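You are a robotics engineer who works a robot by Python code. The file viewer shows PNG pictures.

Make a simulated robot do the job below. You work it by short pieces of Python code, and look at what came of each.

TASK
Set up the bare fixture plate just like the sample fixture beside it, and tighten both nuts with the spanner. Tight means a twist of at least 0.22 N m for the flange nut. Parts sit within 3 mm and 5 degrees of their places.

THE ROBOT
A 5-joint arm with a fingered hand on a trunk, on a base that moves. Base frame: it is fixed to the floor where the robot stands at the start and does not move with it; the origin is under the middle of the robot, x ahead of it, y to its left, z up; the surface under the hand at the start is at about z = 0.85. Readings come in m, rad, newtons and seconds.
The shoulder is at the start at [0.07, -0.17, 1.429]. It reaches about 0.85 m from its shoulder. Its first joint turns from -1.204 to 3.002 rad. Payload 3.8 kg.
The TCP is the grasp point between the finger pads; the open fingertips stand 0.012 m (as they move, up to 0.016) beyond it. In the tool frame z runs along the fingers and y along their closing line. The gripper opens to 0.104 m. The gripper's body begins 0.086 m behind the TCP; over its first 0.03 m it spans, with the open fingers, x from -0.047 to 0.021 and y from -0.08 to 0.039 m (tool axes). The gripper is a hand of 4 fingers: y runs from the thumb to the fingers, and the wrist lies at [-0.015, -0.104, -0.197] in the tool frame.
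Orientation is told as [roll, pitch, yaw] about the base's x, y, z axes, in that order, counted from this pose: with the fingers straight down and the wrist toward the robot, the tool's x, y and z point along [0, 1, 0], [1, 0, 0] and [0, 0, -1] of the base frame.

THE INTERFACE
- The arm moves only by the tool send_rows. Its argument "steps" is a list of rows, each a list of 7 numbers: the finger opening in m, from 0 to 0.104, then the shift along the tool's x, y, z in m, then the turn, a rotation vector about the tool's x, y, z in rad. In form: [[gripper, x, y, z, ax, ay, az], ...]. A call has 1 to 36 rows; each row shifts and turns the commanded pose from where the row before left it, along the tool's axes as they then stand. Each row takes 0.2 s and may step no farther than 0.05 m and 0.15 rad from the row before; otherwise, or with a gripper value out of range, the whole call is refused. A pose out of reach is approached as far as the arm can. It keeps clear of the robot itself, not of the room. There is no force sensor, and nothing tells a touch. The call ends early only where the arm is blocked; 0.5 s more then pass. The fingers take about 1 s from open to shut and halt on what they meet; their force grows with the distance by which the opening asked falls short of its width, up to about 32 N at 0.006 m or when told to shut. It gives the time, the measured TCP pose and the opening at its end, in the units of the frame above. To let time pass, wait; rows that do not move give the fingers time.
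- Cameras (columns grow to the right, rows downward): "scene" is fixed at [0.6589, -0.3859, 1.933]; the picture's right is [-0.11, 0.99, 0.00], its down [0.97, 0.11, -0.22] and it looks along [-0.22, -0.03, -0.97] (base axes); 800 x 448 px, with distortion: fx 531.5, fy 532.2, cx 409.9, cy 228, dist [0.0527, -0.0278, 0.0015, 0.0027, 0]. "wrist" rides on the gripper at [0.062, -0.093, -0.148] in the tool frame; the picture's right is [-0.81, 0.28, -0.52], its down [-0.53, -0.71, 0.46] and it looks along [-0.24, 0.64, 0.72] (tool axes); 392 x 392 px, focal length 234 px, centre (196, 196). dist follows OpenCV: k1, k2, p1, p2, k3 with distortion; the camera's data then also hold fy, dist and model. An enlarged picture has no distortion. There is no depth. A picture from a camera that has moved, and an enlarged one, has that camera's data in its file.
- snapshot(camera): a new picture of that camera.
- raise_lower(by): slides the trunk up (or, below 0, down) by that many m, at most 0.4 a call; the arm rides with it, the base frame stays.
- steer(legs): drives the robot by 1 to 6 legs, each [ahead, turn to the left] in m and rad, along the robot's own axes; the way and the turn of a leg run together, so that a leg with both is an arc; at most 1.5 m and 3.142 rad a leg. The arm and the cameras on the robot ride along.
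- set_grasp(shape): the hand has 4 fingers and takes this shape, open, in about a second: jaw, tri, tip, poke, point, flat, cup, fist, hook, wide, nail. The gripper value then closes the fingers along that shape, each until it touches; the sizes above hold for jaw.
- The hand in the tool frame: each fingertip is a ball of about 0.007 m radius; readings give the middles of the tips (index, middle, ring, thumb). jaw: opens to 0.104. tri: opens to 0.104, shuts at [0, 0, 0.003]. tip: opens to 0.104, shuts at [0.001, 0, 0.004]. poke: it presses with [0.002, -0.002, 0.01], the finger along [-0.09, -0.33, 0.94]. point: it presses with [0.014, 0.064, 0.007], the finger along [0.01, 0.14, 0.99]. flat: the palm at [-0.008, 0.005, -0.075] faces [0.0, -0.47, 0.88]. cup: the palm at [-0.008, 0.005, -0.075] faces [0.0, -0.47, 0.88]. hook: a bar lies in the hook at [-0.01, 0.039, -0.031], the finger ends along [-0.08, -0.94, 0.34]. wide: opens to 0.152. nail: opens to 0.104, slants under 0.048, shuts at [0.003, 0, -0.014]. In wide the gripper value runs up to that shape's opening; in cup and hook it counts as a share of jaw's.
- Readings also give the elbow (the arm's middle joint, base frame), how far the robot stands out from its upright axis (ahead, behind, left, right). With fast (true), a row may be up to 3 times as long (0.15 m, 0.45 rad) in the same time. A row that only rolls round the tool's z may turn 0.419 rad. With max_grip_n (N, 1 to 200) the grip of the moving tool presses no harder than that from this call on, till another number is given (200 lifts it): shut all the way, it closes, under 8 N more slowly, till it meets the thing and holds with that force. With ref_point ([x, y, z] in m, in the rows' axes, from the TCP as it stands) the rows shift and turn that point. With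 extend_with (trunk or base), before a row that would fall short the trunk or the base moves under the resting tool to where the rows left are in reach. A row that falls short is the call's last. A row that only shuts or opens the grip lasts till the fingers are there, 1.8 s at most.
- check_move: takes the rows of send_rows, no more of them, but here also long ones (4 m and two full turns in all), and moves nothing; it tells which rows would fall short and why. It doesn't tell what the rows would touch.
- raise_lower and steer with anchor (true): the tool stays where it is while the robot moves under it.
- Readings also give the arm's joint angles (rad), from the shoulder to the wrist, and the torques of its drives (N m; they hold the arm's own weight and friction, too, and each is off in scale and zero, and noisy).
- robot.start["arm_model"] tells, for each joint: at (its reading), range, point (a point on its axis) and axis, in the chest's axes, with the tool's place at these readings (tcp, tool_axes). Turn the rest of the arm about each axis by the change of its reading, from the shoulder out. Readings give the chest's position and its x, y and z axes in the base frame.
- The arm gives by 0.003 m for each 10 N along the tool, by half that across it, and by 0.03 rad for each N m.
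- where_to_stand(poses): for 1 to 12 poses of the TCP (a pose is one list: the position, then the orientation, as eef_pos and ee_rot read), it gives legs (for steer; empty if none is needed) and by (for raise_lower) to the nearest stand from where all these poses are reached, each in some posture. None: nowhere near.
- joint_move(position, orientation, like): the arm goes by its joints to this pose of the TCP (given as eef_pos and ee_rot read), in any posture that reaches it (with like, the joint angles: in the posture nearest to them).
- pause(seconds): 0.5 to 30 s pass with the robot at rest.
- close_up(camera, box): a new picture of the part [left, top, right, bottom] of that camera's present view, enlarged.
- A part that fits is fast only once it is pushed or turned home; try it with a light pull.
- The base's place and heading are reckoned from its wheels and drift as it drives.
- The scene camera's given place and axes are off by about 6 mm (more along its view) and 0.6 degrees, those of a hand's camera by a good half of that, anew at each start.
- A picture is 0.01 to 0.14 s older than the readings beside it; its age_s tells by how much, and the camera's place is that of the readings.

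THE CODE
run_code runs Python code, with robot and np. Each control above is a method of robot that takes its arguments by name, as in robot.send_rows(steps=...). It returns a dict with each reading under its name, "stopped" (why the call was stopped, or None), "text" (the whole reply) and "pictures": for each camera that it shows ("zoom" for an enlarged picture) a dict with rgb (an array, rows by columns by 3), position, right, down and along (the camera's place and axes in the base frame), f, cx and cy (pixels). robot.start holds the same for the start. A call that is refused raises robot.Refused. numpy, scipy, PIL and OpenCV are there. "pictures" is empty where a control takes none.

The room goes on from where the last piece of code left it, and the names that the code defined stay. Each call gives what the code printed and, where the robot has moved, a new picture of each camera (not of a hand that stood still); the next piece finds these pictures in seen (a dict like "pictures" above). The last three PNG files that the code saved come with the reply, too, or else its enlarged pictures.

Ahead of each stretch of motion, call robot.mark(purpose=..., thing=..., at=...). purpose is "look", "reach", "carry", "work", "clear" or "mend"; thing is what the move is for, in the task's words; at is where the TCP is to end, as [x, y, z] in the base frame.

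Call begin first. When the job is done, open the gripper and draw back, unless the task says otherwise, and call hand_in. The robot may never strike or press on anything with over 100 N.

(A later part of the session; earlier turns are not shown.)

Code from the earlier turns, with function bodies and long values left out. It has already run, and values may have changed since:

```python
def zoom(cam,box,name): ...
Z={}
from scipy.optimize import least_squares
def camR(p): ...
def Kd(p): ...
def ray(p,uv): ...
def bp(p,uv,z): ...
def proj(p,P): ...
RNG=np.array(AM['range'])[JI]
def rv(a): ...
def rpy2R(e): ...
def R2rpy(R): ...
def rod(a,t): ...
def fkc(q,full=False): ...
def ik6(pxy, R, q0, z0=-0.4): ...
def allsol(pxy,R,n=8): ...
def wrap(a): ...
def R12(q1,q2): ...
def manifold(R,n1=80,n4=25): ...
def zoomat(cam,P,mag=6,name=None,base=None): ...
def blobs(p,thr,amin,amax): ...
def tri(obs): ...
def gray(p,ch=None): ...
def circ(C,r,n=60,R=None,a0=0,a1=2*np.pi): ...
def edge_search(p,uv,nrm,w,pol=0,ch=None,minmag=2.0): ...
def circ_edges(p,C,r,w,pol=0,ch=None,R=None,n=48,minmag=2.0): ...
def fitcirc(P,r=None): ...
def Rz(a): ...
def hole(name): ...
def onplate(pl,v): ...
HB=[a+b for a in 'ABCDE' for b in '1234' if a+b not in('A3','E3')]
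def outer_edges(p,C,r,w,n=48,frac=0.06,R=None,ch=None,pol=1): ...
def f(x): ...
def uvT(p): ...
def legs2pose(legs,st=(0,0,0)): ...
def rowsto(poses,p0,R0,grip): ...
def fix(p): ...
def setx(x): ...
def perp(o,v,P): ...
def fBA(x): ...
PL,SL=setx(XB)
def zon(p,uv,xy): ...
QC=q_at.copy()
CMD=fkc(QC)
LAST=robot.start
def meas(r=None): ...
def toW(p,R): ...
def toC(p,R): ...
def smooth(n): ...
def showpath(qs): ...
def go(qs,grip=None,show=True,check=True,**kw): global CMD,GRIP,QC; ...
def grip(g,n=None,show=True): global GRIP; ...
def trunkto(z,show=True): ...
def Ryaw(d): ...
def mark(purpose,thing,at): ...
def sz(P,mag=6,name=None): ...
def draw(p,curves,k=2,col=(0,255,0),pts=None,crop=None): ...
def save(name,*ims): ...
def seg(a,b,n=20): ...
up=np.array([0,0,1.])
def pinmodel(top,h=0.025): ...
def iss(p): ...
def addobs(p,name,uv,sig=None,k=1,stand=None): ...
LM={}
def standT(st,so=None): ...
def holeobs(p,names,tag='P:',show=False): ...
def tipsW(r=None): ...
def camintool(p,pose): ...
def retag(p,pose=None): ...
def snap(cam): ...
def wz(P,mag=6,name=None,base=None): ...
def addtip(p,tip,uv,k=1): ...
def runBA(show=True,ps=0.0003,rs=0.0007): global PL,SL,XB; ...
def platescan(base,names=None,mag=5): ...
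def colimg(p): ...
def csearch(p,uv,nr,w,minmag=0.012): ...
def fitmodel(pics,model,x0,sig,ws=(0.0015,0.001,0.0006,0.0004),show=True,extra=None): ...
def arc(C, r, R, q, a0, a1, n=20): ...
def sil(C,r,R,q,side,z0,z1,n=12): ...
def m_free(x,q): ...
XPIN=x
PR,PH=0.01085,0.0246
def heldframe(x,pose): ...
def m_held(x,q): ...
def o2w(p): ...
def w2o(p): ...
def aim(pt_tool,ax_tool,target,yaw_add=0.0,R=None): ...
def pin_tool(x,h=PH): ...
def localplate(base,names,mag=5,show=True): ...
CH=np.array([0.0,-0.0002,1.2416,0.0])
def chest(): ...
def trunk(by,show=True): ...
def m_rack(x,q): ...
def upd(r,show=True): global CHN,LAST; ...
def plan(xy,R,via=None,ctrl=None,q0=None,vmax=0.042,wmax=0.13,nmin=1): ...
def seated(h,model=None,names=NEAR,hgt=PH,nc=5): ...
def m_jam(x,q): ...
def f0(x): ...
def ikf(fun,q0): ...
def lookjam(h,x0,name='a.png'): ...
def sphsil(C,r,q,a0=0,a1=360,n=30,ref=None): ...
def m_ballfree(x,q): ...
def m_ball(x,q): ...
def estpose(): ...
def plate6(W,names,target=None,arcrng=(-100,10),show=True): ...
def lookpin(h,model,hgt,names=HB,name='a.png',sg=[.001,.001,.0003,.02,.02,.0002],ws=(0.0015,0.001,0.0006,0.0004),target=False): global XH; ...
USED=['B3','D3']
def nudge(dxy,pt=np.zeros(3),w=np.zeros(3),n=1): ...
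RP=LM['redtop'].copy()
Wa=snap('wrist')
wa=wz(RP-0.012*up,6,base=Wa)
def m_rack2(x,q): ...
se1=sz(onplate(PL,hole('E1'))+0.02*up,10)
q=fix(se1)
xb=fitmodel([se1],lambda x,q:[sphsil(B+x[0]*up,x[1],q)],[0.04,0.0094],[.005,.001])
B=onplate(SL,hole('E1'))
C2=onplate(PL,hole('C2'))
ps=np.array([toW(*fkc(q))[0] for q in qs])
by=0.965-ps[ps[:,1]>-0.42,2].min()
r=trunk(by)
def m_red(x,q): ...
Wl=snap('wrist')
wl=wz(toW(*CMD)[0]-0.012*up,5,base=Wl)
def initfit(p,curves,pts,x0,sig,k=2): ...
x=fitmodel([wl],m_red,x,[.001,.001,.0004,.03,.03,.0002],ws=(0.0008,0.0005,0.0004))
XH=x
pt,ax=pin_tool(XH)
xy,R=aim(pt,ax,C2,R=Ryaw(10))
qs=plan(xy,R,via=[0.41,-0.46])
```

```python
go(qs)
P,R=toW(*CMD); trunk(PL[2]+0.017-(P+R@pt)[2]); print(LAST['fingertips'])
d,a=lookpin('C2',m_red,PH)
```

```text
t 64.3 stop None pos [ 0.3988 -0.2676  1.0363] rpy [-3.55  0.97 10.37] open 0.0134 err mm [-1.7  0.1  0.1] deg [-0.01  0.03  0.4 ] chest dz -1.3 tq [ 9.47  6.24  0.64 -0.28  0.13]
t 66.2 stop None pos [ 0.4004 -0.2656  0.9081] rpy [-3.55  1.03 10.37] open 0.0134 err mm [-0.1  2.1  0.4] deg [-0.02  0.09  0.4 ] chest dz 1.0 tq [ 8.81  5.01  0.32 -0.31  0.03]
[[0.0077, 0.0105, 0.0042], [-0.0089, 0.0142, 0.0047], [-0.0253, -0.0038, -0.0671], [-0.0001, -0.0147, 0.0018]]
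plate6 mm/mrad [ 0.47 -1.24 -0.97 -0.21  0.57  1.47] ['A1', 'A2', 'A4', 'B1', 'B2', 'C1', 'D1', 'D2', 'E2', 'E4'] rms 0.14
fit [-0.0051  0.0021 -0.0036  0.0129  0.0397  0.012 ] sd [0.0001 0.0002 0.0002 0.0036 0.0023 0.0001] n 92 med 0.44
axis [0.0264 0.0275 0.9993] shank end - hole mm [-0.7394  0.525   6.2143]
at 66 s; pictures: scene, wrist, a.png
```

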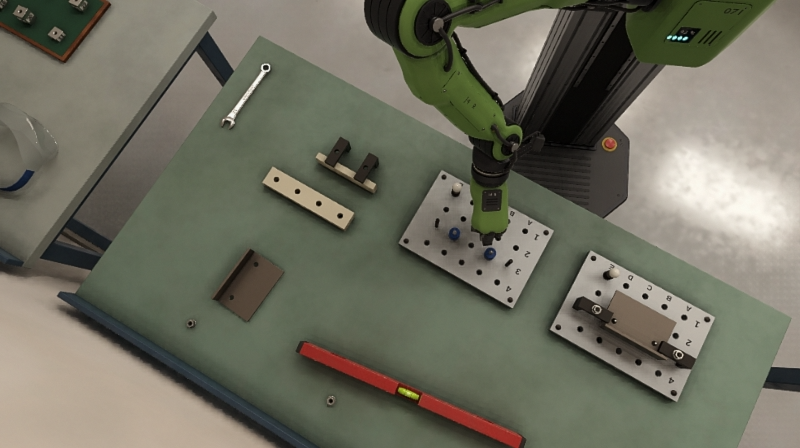

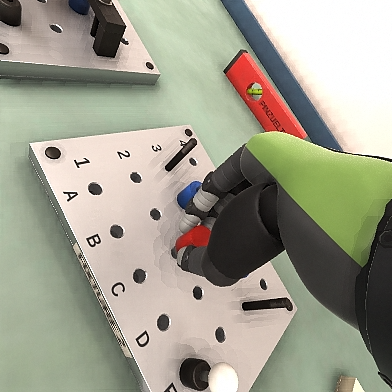

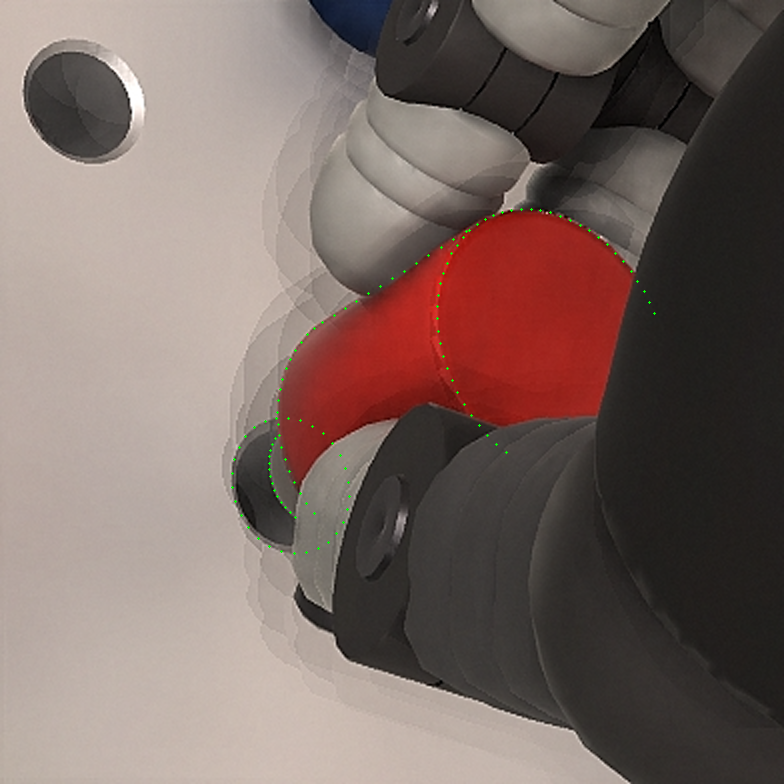

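```python
pe,ax=pin_tool(XH,PH+0.012)
dz=nudge(-d,pe,np.cross(a,up),n=2); trunk(-d[2]-dz-0.0035)
d,a=lookpin('C2',lambda x,q:m_red(x,q)[:3],PH,sg=[.001,.001,.001,.03,.03,.0002])
```

```text
t 67.1 stop None pos [ 0.4005 -0.2683  0.9125] rpy [-2.12 -0.63 10.37] open 0.0133 err mm [ 0.2  0.9 -0.2] deg [0.1  0.21 0.4 ] chest dz 1.0 tq [ 9.01  5.97  0.79 -0.3   0.11]
t 67.8 stop None pos [ 0.4003 -0.2675  0.9004] rpy [-2.18 -0.57 10.31] open 0.0137 err mm [0.  1.7 2.4] deg [0.03 0.26 0.34] chest dz 2.8 tq [6.37 5.48 0.76 0.18 0.  ]
plate6 mm/mrad [ 0.72 -1.73 -1.91  0.92  1.56  0.77] ['A1', 'A2', 'A4', 'B1', 'B2', 'C1', 'D1', 'D2', 'E2', 'E4'] rms 0.19
fit [-0.0052  0.0022 -0.0041  0.0046  0.0155  0.012 ] sd [0.0002 0.0003 0.0005 0.005  0.0027 0.0002] n 73 med 0.42
axis [-0.0094  0.0212  0.9997] shank end - hole mm [ 0.1238 -0.4916 -1.5871]
at 68 s; pictures: scene, wrist, a.png
```

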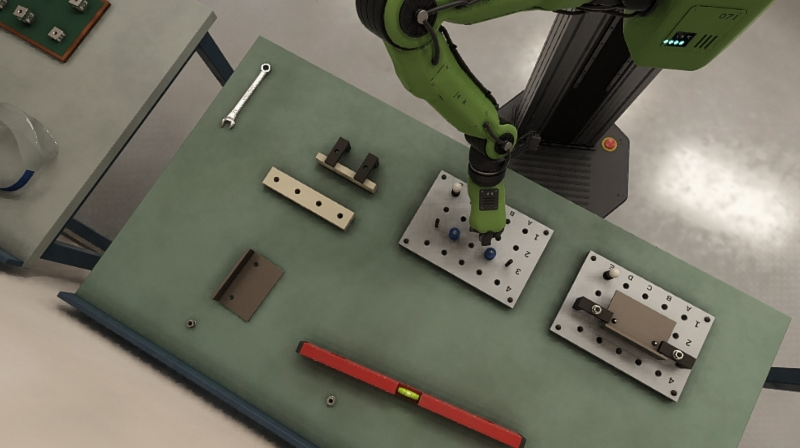

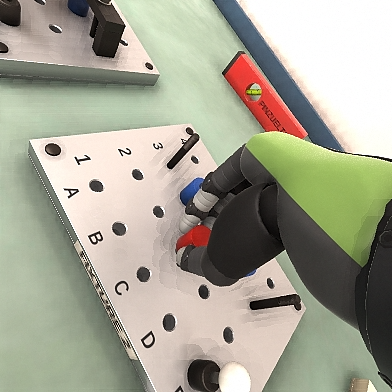

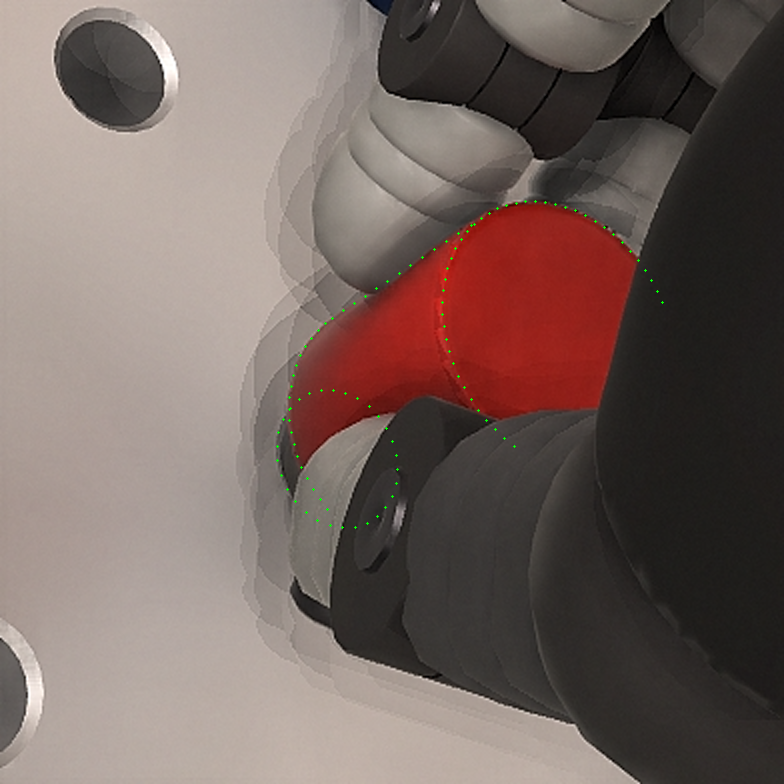

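```python
pe,ax=pin_tool(XH,PH+0.012)
dz=nudge(np.array([-0.0001,0.0007]),pe); print(dz)
d,a=lookpin('C2',lambda x,q:m_red(x,q)[:3],PH,sg=[.001,.001,.001,.03,.03,.0002])
```

```text
t 68.3 stop None pos [ 0.4006 -0.2676  0.9004] rpy [-2.18 -0.57 10.31] open 0.0137 err mm [0.5 0.8 1.9] deg [0.03 0.26 0.34] chest dz 2.8 tq [7.78 6.06 0.6  0.   0.1 ]
0.0005113717819150709
plate6 mm/mrad [ 0.47 -1.17 -1.57  0.41  1.31  1.06] ['A1', 'A2', 'A4', 'B1', 'B2', 'C1', 'D1', 'D2', 'E2', 'E4'] rms 0.17
fit [-0.005   0.0018 -0.0043 -0.0083  0.0112  0.012 ] sd [0.0002 0.0003 0.0004 0.0046 0.0028 0.0002] n 76 med 0.38
axis [-0.0228  0.0231  0.9995] shank end - hole mm [ 0.4859 -0.5099 -1.2633]
at 68 s; pictures: scene, wrist, a.png
```

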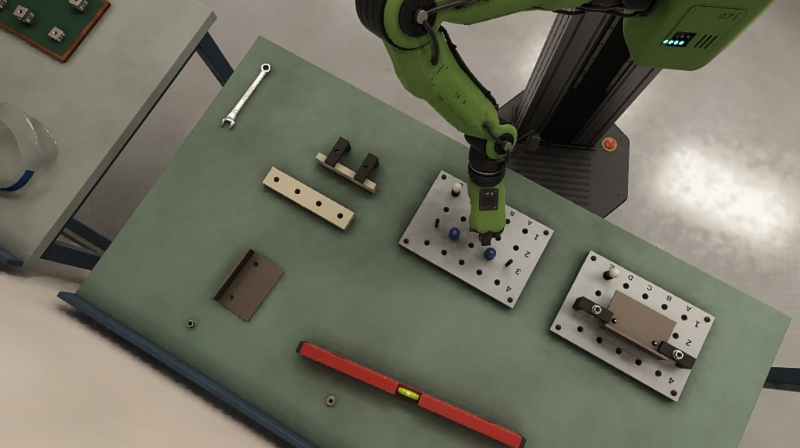

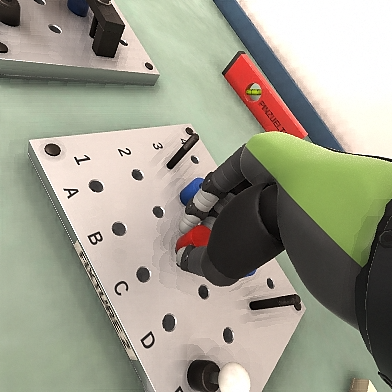

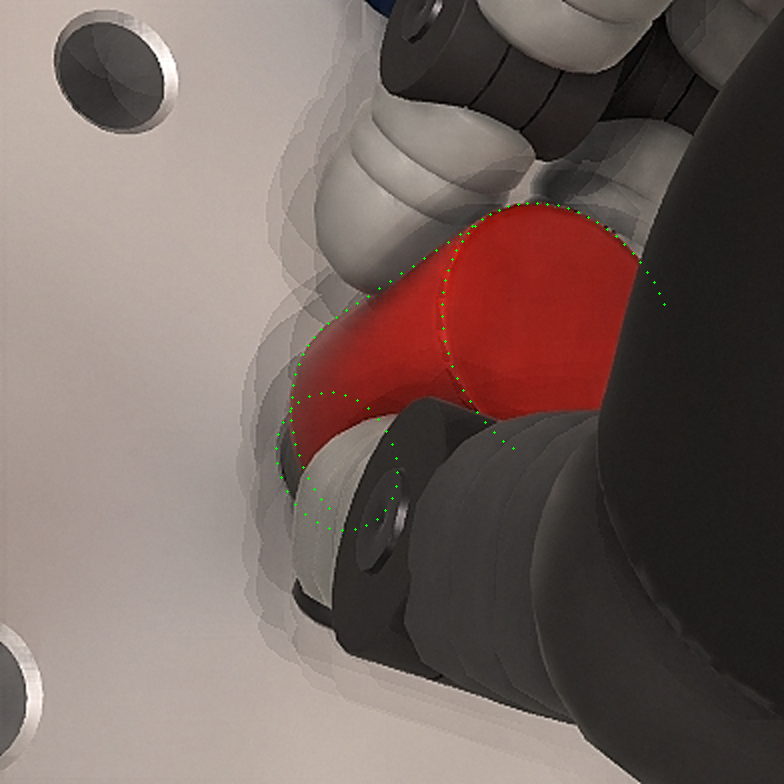

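```python
pe,ax=pin_tool(XH,PH+0.012)
def twist(pt,dxy,w,dyaw,n):
    P,R=toW(*CMD); X=P+R@pt; q=QC; qs=[]
    for s_ in smooth(n):
        R2=Rz(dyaw*s_)@rv(w*s_)@R; pc,Rc=toC(X+np.r_[dxy[:2],0]*s_-R2@pt,R2); q,z,e=ik6(pc[:2],Rc,q); assert e<1e-4; qs.append(q)
    print('dz mm',[round(((lambda p,r_:p+r_@pt)(*toW(*fkc(q)))[2]-X[2])*1e3,1) for q in qs]); return qs
qs=twist(pe,np.array([-0.0003,0.0005]),np.cross(a,up)*0.5,np.radians(10),4)
```

```text
dz mm [np.float64(-0.9), np.float64(-3.0), np.float64(-5.5), np.float64(-6.8)]
at 68 s; pictures: none, as the robot has not moved
```

```python
for dy in (-8,8,15):
    for k in (0,0.5,-0.3):
        print(dy,k,end=' '); qs=twist(pe,np.array([-0.0003,0.0005]),np.cross(a,up)*k,np.radians(dy),4)
```

```text
-8 0 dz mm [np.float64(0.2), np.float64(-0.0), np.float64(-1.2), np.float64(-2.4)]
-8 0.5 dz mm [np.float64(-0.3), np.float64(-1.5), np.float64(-3.5), np.float64(-5.0)]
-8 -0.3 dz mm [np.float64(0.5), np.float64(0.9), np.float64(0.1), np.float64(-0.9)]
8 0 dz mm [np.float64(-0.3), np.float64(-1.2), np.float64(-2.5), np.float64(-3.3)]
8 0.5 dz mm [np.float64(-0.8), np.float64(-2.6), np.float64(-4.6), np.float64(-5.7)]
8 -0.3 dz mm [np.float64(0.0), np.float64(-0.4), np.float64(-1.2), np.float64(-1.8)]
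15 0 dz mm [np.float64(-0.7), np.float64(-3.1), np.float64(-6.2), np.float64(-7.9)]
15 0.5 dz mm [np.float64(-1.2), np.float64(-4.4), np.float64(-7.9), np.float64(-9.6)]
15 -0.3 dz mm [np.float64(-0.4), np.float64(-2.4), np.float64(-5.2), np.float64(-6.8)]
at 68 s; pictures: none, as the robot has not moved
```

```python
qs=twist(pe,np.array([-0.0003,0.0005]),np.zeros(3),np.radians(-8),4); go(qs); print(LAST['fingertips'])
d,a=lookpin('C2',lambda x,q:m_red(x,q)[:3],PH,sg=[.001,.001,.001,.03,.03,.0002])
```

```text
dz mm [np.float64(0.2), np.float64(-0.0), np.float64(-1.2), np.float64(-2.4)]
t 69.5 stop None pos [ 0.4011 -0.265   0.8989] rpy [-2.46 -0.86  2.06] open 0.0139 err mm [0.5 2.5 2.8] deg [-0.21 -0.04  0.09] chest dz 2.9 tq [5.34 4.69 0.5  0.53 0.08]
[[0.0088, 0.0091, 0.0024], [-0.0079, 0.015, 0.0026], [-0.0253, -0.0038, -0.0671], [-0.0009, -0.0136, 0.0013]]
plate6 mm/mrad [ 0.03 -1.92 -2.47  0.05  0.11 -2.08] ['A1', 'A2', 'A4', 'B1', 'B2', 'C1', 'D1', 'D2', 'E2', 'E4'] rms 0.15
fit [-0.0056  0.0022 -0.0056  0.0169  0.01    0.012 ] sd [0.0002 0.0003 0.0004 0.0045 0.0027 0.0002] n 76 med 0.46
axis [0.0008 0.033  0.9995] shank end - hole mm [ 0.143   0.394  -1.1434]
at 69 s; pictures: scene, wrist, a.png
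```

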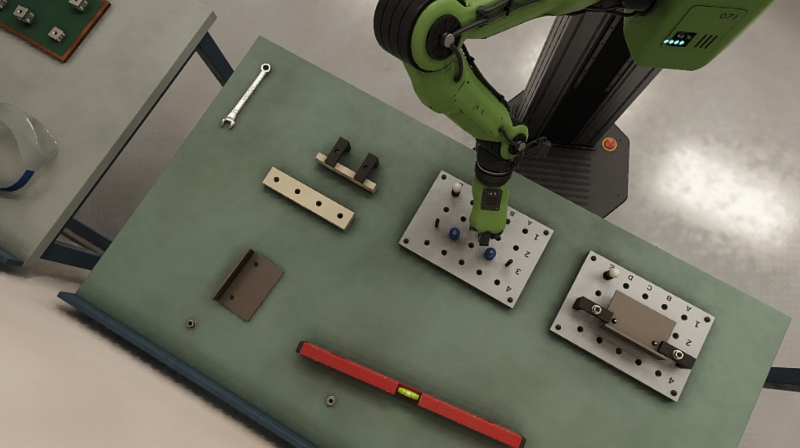

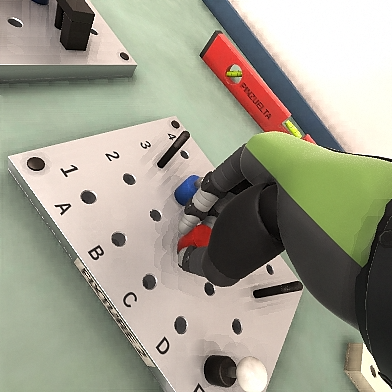

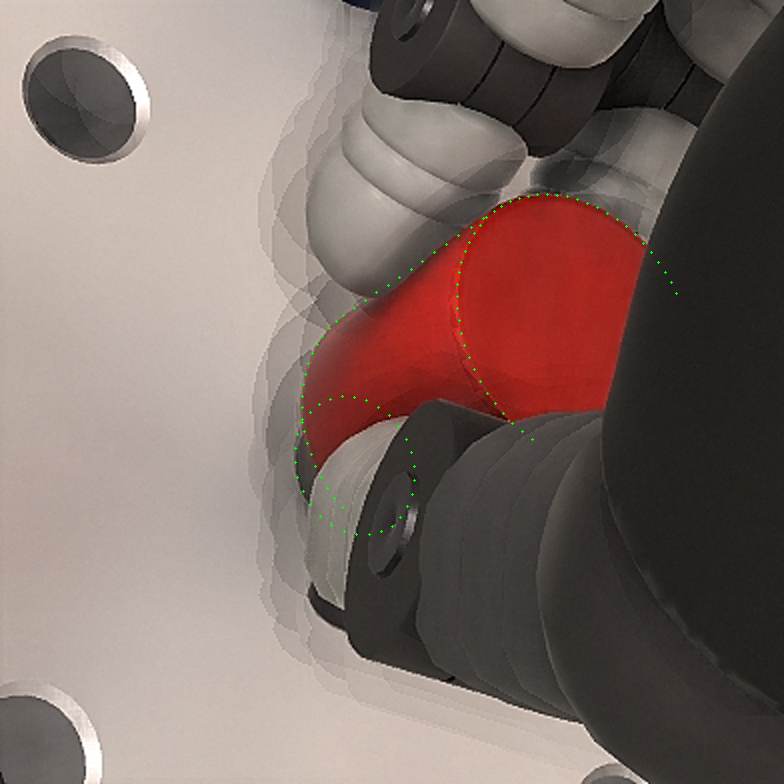

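```python
mark('mend','red rest',C2+[0,0,0.021])
trunk(0.0075)
d,a=lookpin('C2',m_red,PH,sg=[.001,.001,.0005,.03,.03,.0001])
d,a=lookpin('C2',m_red,PH,sg=[.001,.001,.0005,.03,.03,.0001],target=True)
```

```text
t 70.3 stop None pos [ 0.4015 -0.2654  0.9039] rpy [-2.18 -0.86  2.29] open 0.0138 err mm [0.9 2.1 0.3] deg [ 0.08 -0.03  0.32] chest dz -1.5 tq [ 9.8   5.29  0.84 -0.52  0.1 ]
plate6 mm/mrad [ 0.4  -1.24  0.14  0.81  0.81  0.43] ['A1', 'A2', 'A4', 'B1', 'B2', 'C1', 'D1', 'D2', 'E2', 'E4'] rms 0.17
fit [-0.0048  0.0017 -0.0055  0.0175  0.0239  0.0121] sd [0.0001 0.0002 0.0003 0.0035 0.0023 0.0001] n 90 med 0.44
axis [0.0019 0.0142 0.9999] shank end - hole mm [-0.6483  1.1503  2.7586]
plate6 mm/mrad [ 0.4  -1.24  0.16  0.82  0.94  0.46] ['A1', 'A2', 'A4', 'B1', 'B2', 'C1', 'D1', 'D2', 'E2', 'E4'] rms 0.19
fit [-0.0048  0.0017 -0.0055  0.0184  0.0237  0.0121] sd [0.0001 0.0002 0.0003 0.0035 0.0023 0.0001] n 91 med 0.39
axis [0.0028 0.0145 0.9999] shank end - hole mm [-0.6902  1.1569  2.7338]
at 70 s; pictures: scene, wrist, a.png
```

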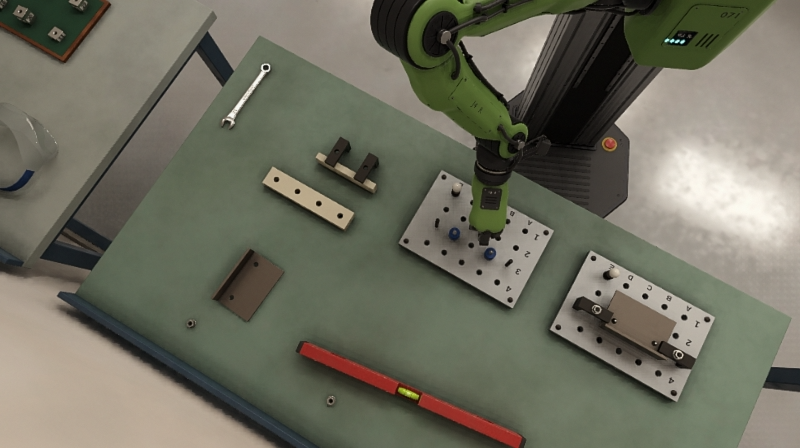

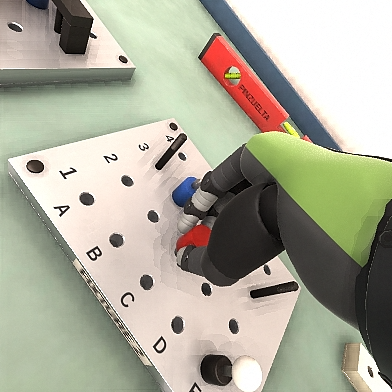

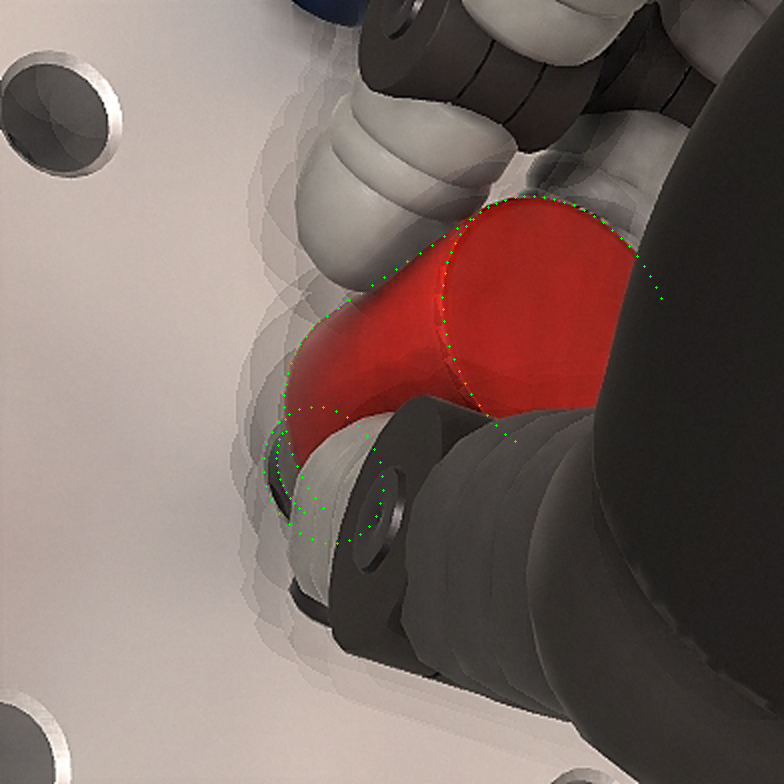

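```python
pe,ax=pin_tool(XH,PH+0.012)
dz=nudge(-d,pe); print(dz)
d,a=lookpin('C2',m_red,PH,sg=[.001,.001,.0003,.03,.03,.0001])
```

```text
t 70.9 stop None pos [ 0.4006 -0.2662  0.9029] rpy [-2.18 -0.86  2.29] open 0.0149 err mm [-0.6  2.4 -0.1] deg [ 0.08 -0.03  0.32] chest dz -1.5 tq [ 9.72  4.83  0.66 -0.42  0.05]
-0.0005854388383924602
plate6 mm/mrad [ 0.25 -0.82  0.01  0.47  0.98  0.18] ['A1', 'A2', 'A4', 'B1', 'B2', 'C1', 'D1', 'D2', 'E2', 'E4'] rms 0.17
fit [-0.0045  0.0022 -0.0056  0.0435  0.0306  0.0121] sd [0.0001 0.0002 0.0002 0.0033 0.0022 0.0001] n 91 med 0.43
axis [0.0281 0.0085 0.9996] shank end - hole mm [-0.7568  0.1393  2.2847]
at 71 s; pictures: scene, wrist, a.png
```

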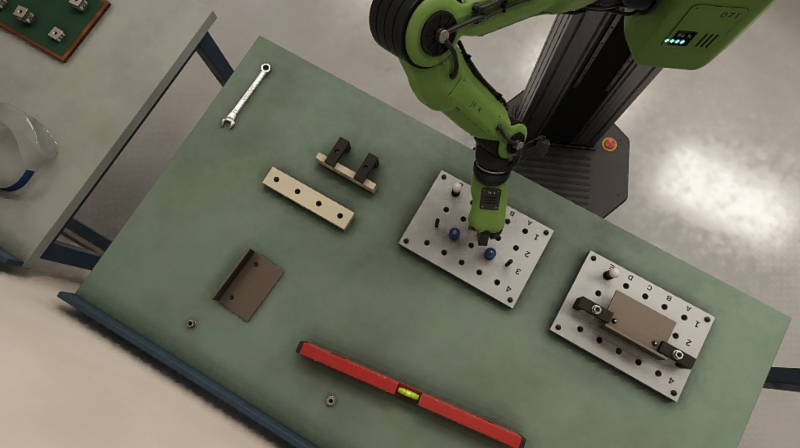

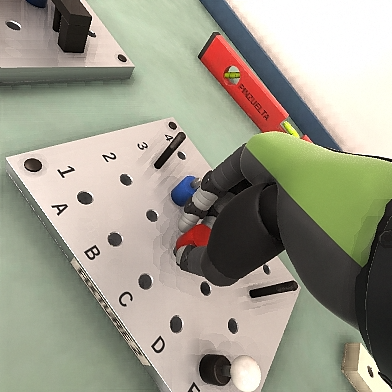

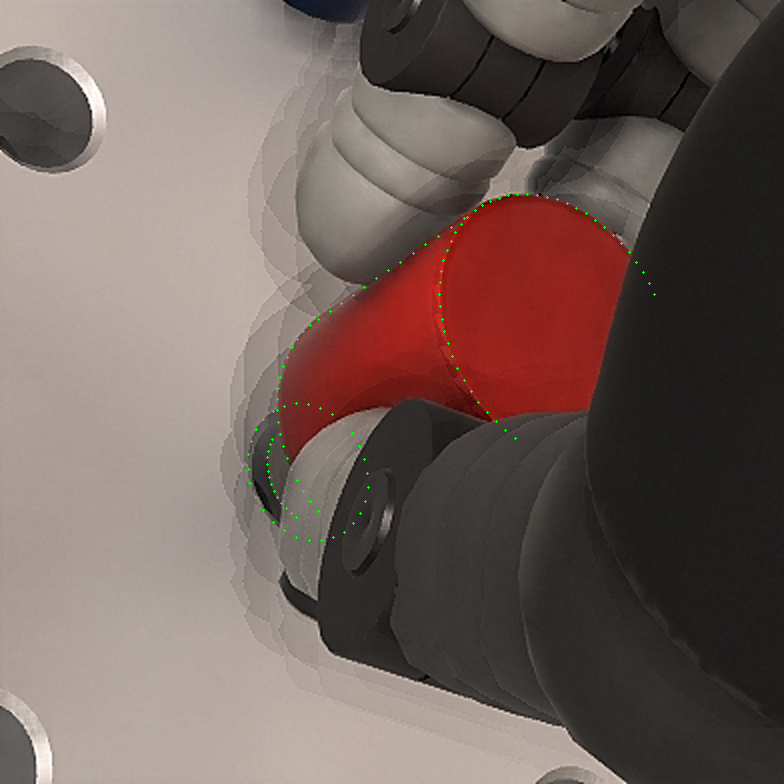

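```python
pe,ax=pin_tool(XH,PH+0.012)
dz=nudge(-d,pe); print(dz)
d,a=lookpin('C2',m_red,PH,sg=[.001,.001,.0003,.03,.03,.0001],name='b.png')
if np.linalg.norm(d[:2])<0.0005:
    trunk(-d[2]-0.003)
    d,a=lookpin('C2',lambda x,q:m_red(x,q)[:3],PH,sg=[.001,.001,.0005,.03,.03,.0001])
```

```text
t 71.2 stop None pos [ 0.4017 -0.2665  0.9044] rpy [-2.18 -0.97  2.29] open 0.0149 err mm [-0.3  2.3  1.4] deg [ 0.09 -0.15  0.32] chest dz -1.4 tq [ 9.66  5.57  0.59 -0.37  0.12]
-8.38860850282952e-06
plate6 mm/mrad [-0.01 -1.05 -0.06  0.47  0.51  0.23] ['A1', 'A2', 'A4', 'B1', 'B2', 'C1', 'D1', 'D2', 'E2', 'E4'] rms 0.13
fit [-0.0045  0.0022 -0.0057  0.0436  0.0311  0.0121] sd [0.0001 0.0002 0.0002 0.0036 0.0023 0.0001] n 90 med 0.4
axis [0.0262 0.008  0.9996] shank end - hole mm [0.411  0.2274 2.8738]
t 71.9 stop None pos [ 0.4024 -0.268   0.8965] rpy [-2.18 -0.8   2.29] open 0.014 err mm [ 0.4  0.8 -0.6] deg [0.08 0.02 0.32] chest dz -0.7 tq [ 9.85  4.71  1.12 -0.38  0.  ]
plate6 mm/mrad [-0.04 -0.78 -0.35  0.36  0.05  0.7 ] ['A1', 'A2', 'A4', 'B1', 'B2', 'C1', 'D1', 'D2', 'E2', 'E4'] rms 0.12
fit [-0.0046  0.0014 -0.0058  0.0384  0.0197  0.0121] sd [0.0001 0.0002 0.0003 0.0049 0.003  0.0001] n 78 med 0.44
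axis [0.0236 0.0193 0.9995] shank end - hole mm [-0.0076 -0.9873 -3.1847]
at 72 s; pictures: scene, wrist, b.png, a.png
```

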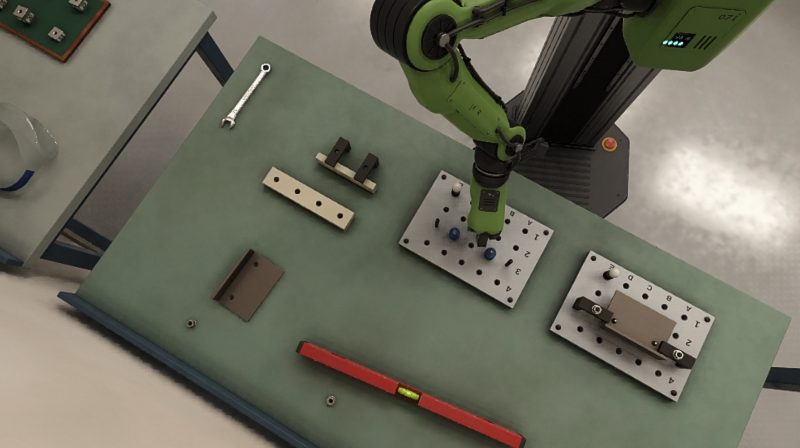

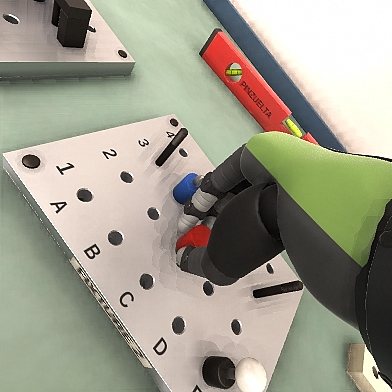

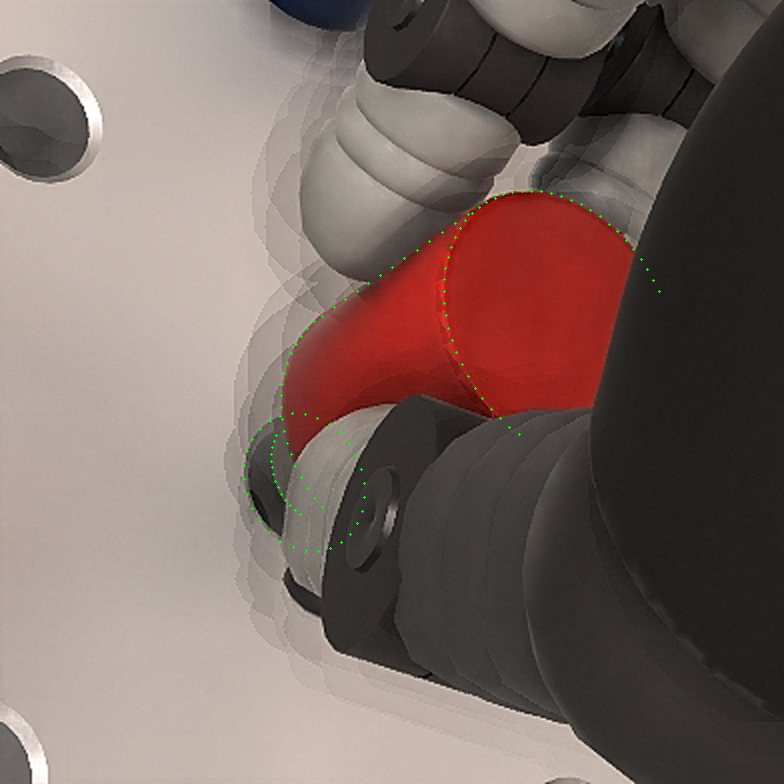

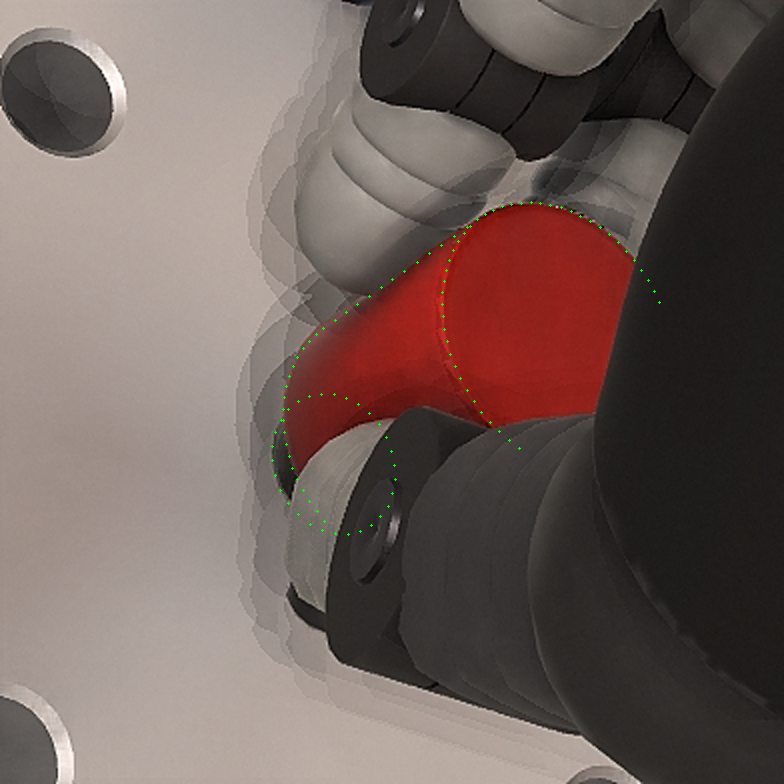

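```python
trunk(-0.009)
mark('clear','red rest',toW(*CMD)[0]+[0,0,0.06])
grip(0.036)
W=snap('wrist'); F,Rp=plate6(W,[n for n in HB if n not in USED+['C2']]); w=wz(toW(*CMD)[0]-0.012*up,5,base=W)
x=fitmodel([w],m_rack2,F('C2')+PH*up,[.001,.001,.001],ws=(0.0015,0.001,0.0006,0.0004)); print((x-F('C2')-PH*up)*1e3); USED.append('C2')
save('a.png',draw(w,m_rack2(F('C2')+PH*up,fix(w))))
Z['br']=sz([0.565,-0.725,0.865],6,'b.png')
Z['cl3']=sz([0.295,-0.55,0.89],8,'c.png')
```

```text
t 72.8 stop None pos [ 0.4033 -0.2674  0.8892] rpy [-2.23 -0.57  2.23] open 0.014 err mm [1.3 1.4 1.1] deg [0.01 0.25 0.26] chest dz -0.1 tq [ 9.42  4.73  1.25 -0.27  0.03]
t 74.1 stop None pos [ 0.4024 -0.267   0.889 ] rpy [-2.18 -0.57  2.23] open 0.0374 err mm [0.4 1.8 0.9] deg [0.07 0.25 0.26] chest dz -0.1 tq [ 9.28  5.52  0.68 -0.45  0.06]
   tips [[0.0087, 0.0245, 0.0035], [-0.0091, 0.0252, 0.0045], [-0.0253, -0.0068, -0.0551], [0.0002, -0.0257, 0.0032]]
plate6 mm/mrad [ 0.7  -0.46 -0.25  1.2   0.72  0.48] ['A1', 'A2', 'A4', 'B1', 'B2', 'C1', 'D1', 'E2', 'E4'] rms 0.19
fit [ 0.4032 -0.2725  0.8944] sd [0.0002 0.0001 0.0003] n 86 med 0.57
[-0.3496 -0.2398  0.1722]
at 74 s; pictures: scene, wrist, a.png, b.png, c.png
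```

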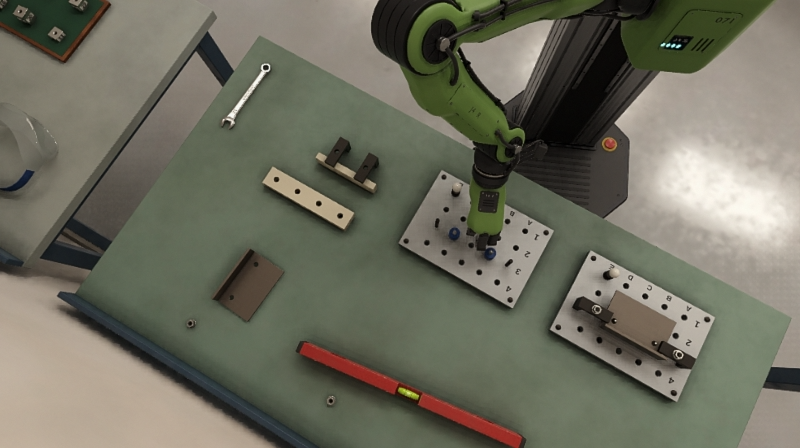

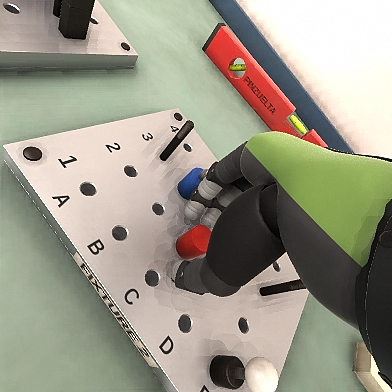

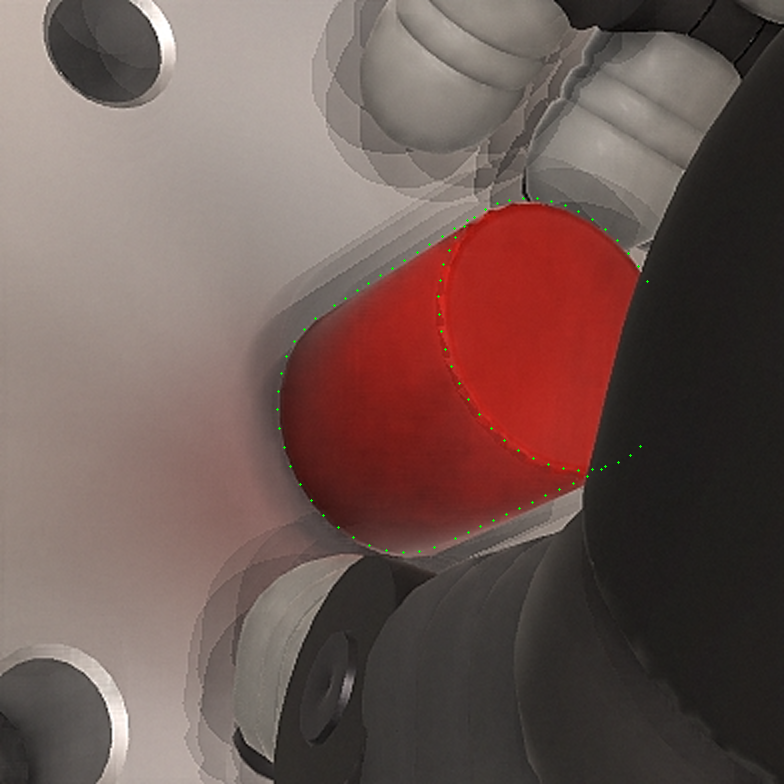

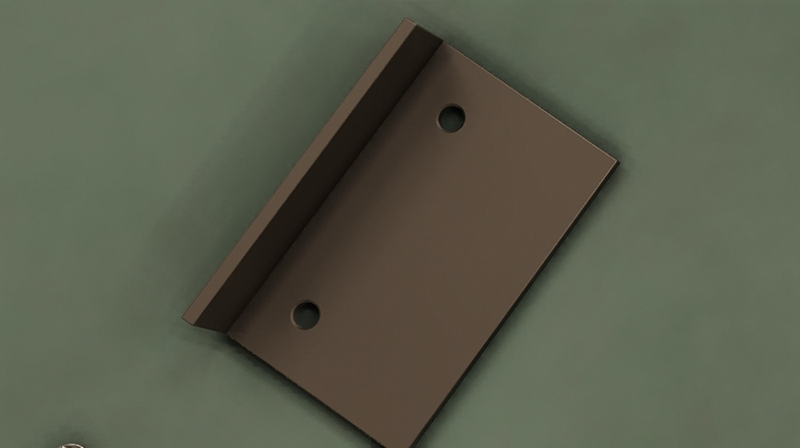

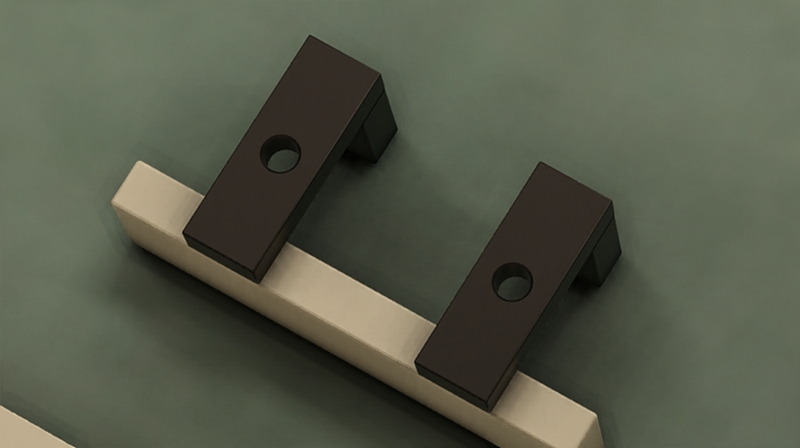

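```python
ZT=PL[2]-0.020; print(PL,ZT)
q=fix(Z['br']); zb_=ZT+0.006
h1,h2=bp(q,[(450.7,117.5),(305,314.3)],zb_); print(h1,h2,np.linalg.norm(h1-h2))
BC=(h1+h2)/2; ey=(h1-h2)/np.linalg.norm(h1-h2); ex=np.cross(ey,up); print('ex az',np.degrees(np.arctan2(ex[1],ex[0])))
loc=lambda P:np.array([(P-BC)@ex,(P-BC)@ey])*1e3
for n,uv in [('front corner',(617,159)),('inner corner',(443,40)),('inner corner2',(229,333))]: print(n,loc(bp(q,uv,zb_)))
for h in(0.025,0.03,0.035,0.04): print(h,[loc(bp(q,uv,zb_+h)).round(1) for uv in[(405,16),(417,23),(182,318),(194,326)]])
q=fix(Z['cl3']); zc=ZT+0.04
for n,c,pts in(('c1',(512,281.5),[(541,162),(613,201),(487,404),(414,362)]),('c2',(280,153.5),[(309,35),(381,73),(256,273),(183,233)])):
    C=bp(q,c,zc); P=bp(q,pts,zc); d=(P[2]+P[3]-P[0]-P[1]); d/=np.linalg.norm(d); print(n,C,np.degrees(np.arctan2(d[1],d[0])),((P-C)@d*1e3).round(1),((P-C)@np.cross(up,d)*1e3).round(1))
Z['n1']=sz([0.655,-0.828,0.855],14); Z['n2']=sz([0.77,-0.53,0.855],14); Z['sp']=sz([0.155,-0.80,0.855],5.2,'b.png')
save('a.png',Z['n1']['rgb'][:,200:600],Z['n2']['rgb'][:,200:600])
```

```text
[ 0.4396 -0.2876  0.8698 -0.4068] 0.8497883643423253
[ 0.5266 -0.717   0.8558] [ 0.5978 -0.7536  0.8558] 0.08003328454931542
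ex az 62.83690937685294
front corner [55.4549 60.1355]
inner corner [-18.4783  59.7437]
inner corner2 [-17.3042 -59.1237]
0.025 [array([-25.2,  59.6]), array([-20.4,  60. ]), array([-24.3, -60.6]), array([-19.4, -60.4])]
0.03 [array([-23.3,  59.8]), array([-18.5,  60.1]), array([-22.5, -59.9]), array([-17.6, -59.7])]
0.035 [array([-21.5,  59.9]), array([-16.7,  60.2]), array([-20.6, -59.2]), array([-15.8, -59.1])]
0.04 [array([-19.6,  60. ]), array([-14.9,  60.3]), array([-18.8, -58.5]), array([-14. , -58.4])]
c1 [ 0.3072 -0.5191  0.8898] -23.371002547805322 [-31.5 -31.7  31.3  31. ] [-10.3  11.3  11.5 -10.5]
c2 [ 0.2796 -0.5834  0.8898] -22.805568579843158 [-31.6 -31.8  30.8  30.8] [-10.4  11.4  11.5 -10.5]
at 74 s; pictures: b.png, a.png
```

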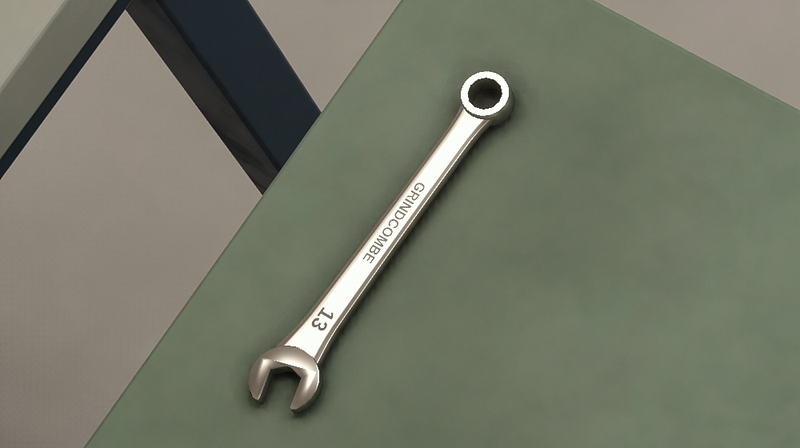

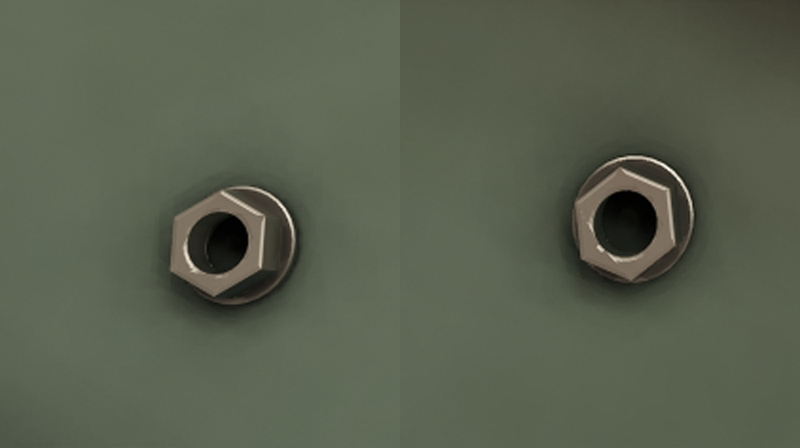

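```python
zc_=zoom('scene',[560,0,800,135],'a.png'); print(CH)
q=fix(zc_)
for z in (0.95,1.0,1.05,1.1): print(z,bp(q,[(205,195),(235,235),(440,240),(465,230)],z)[:,:2].round(3).tolist())
# fast closed-form-ish table: for rel yaw, KD-tree of reachable xy on each branch
from scipy.spatial import cKDTree
MF={}
for y in range(-180,181,5):
    M=manifold(rpy2R([0,0,np.radians(y)]),110,40)
    if len(M)==0: continue
    m=(M[:,7]>-0.56)&(M[:,7]<-0.10)&(M[:,0]>RNG[0,0]+0.04)&(M[:,1]<RNG[1,1]-0.05)&(M[:,2]>0.25)&(np.abs(M[:,3])<1.9)&(np.abs(M[:,4])<2.9)&(M[:,1]>0.1)
    if m.sum(): MF[y]=(M[m],cKDTree(M[m][:,5:7]))
print(list(MF))
```

```text
[ 0.0001 -0.0002  1.2156  0.    ]
0.95 [[0.046, -0.04], [0.07, -0.021], [0.06, 0.101], [0.052, 0.116]]
1.0 [[0.077, -0.057], [0.1, -0.039], [0.09, 0.076], [0.082, 0.091]]
1.05 [[0.108, -0.074], [0.13, -0.057], [0.121, 0.052], [0.113, 0.065]]
1.1 [[0.139, -0.091], [0.16, -0.076], [0.151, 0.027], [0.144, 0.04]]
[-180, -175, -170, -165, -160, -155, -150, -145, -140, -135, -130, -125, -120, -115, -110, -105, -100, -95, -90, -85, -80, -75, -70, -65, -60, -55, -50, -45, -40, -35, -30, -25, -20, -15, -10, -5, 0, 5, 10, 15, 20, 25, 30, 35, 40, 45, 50, 55, 60, 65, 70, 75, 80, 85, 90, 95, 100, 105, 110, 115, 120, 125, 180]
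at 74 s; pictures: a.png
```

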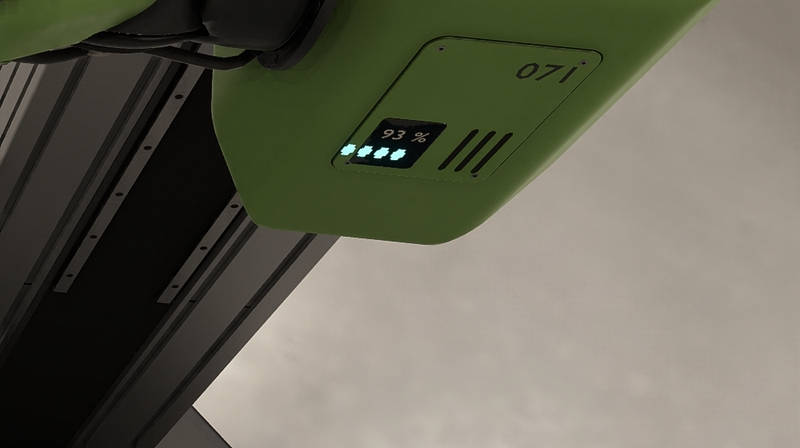

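```python
def zcurve(xy,yaws,q0=np.array([-0.9,1.9,2.1,-0.3,1.6]),y0=30):
    out={}
    q,z,e=ik6(np.array(xy),Ryaw(y0),q0)
    if e>1e-4: return out
    for dirn in(1,-1):
        qq=q
        for y in sorted([y for y in yaws if (y-y0)*dirn>=0],key=lambda y:abs(y-y0)):
            qq,z,e=ik6(np.array(xy),Ryaw(y),qq)
            if e>1e-4: break
            out[y]=(z,qq)
    return out
ys=list(range(-30,131,10)); print('            ',' '.join('%4d'%y for y in ys))
for x in (0.30,0.34,0.38,0.42):
    for y in (-0.24,-0.28,-0.32,-0.38,-0.44,-0.5):
        o=zcurve((x,y),ys); print(x,y,' '.join('%4d'%round(-o[k][0]*1e3) if k in o else '   .' for k in ys))
```

```text
              -30  -20  -10    0   10   20   30   40   50   60   70   80   90  100  110  120  130
0.3 -0.24    .    .    .    .    .    .  375  384  388  389  388  386  383  380  380  382    .
0.3 -0.28    .    .    .    .  396  408  415  418  419  418  415  413  411  411    .    .    .
0.3 -0.32    .  379  408  426  436  441  443  442  440  437  433  431    .    .    .    .    .
0.3 -0.38  424  453  466  471  473  471  468  463  457  452  447    .    .    .    .    .    .
0.3 -0.44  471  487  492  492  489  483  476  468  460  452    .    .    .    .    .    .    .
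0.3 -0.5  489  498  499  496  489  480  469  458  447  436    .    .    .    .    .    .    .
0.34 -0.24    .    .    .    .    .  338  350  358  361  360  357  352  346  341  337  338    .
0.34 -0.28    .    .    .  353  368  381  389  392  393  391  387  383  379  377  379  386    .
0.34 -0.32    .  372  378  393  405  413  417  417  415  411  406  402  399  399    .    .    .
0.34 -0.38  408  413  426  437  442  444  442  438  432  426  420  415  413    .    .    .    .
0.34 -0.44  436  447  456  460  460  456  450  443  434  425  417  412    .    .    .    .    .
0.34 -0.5  456  463  467  466  461  454  443  432  420  408  398    .    .    .    .    .    .
0.38 -0.24    .    .    .    .  312  317  324  327  327  323  316  305  292  279  268  265    .
0.38 -0.28    .    .  350  343  348  355  361  363  361  357  350  343  335  330  330  337  353
0.38 -0.32    .  384  368  372  379  385  388  387  384  378  372  365  360  358  362  372    .
0.38 -0.38    .  400  402  408  413  414  413  408  402  394  386  380  376  377    .    .    .
0.38 -0.44  427  423  427  430  430  427  421  413  403  393  383  376  372    .    .    .    .
0.38 -0.5  437  436  437  436  432  424  413  401  387  373  360  350  346    .    .    .    .
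0.42 -0.24    .    .    .  317  299  294  292  289  283  271  253  226  175    .    .    .    .
0.42 -0.28    .    .  360  335  329  329  329  327  321  312  300  285  269  256  249  257    .
0.42 -0.32    .    .  366  356  355  356  356  352  346  337  326  315  305  299  301  314  339
0.42 -0.38    .  399  386  384  384  384  380  373  365  354  343  333  326  325  331    .    .
0.42 -0.44    .  408  403  402  399  395  387  377  365  351  338  327  321  321    .    .    .
0.42 -0.5  426  414  410  406  399  390  377  362  345  327  310  295  286  286    .    .    .
at 74 s; pictures: none, as the robot has not moved
```

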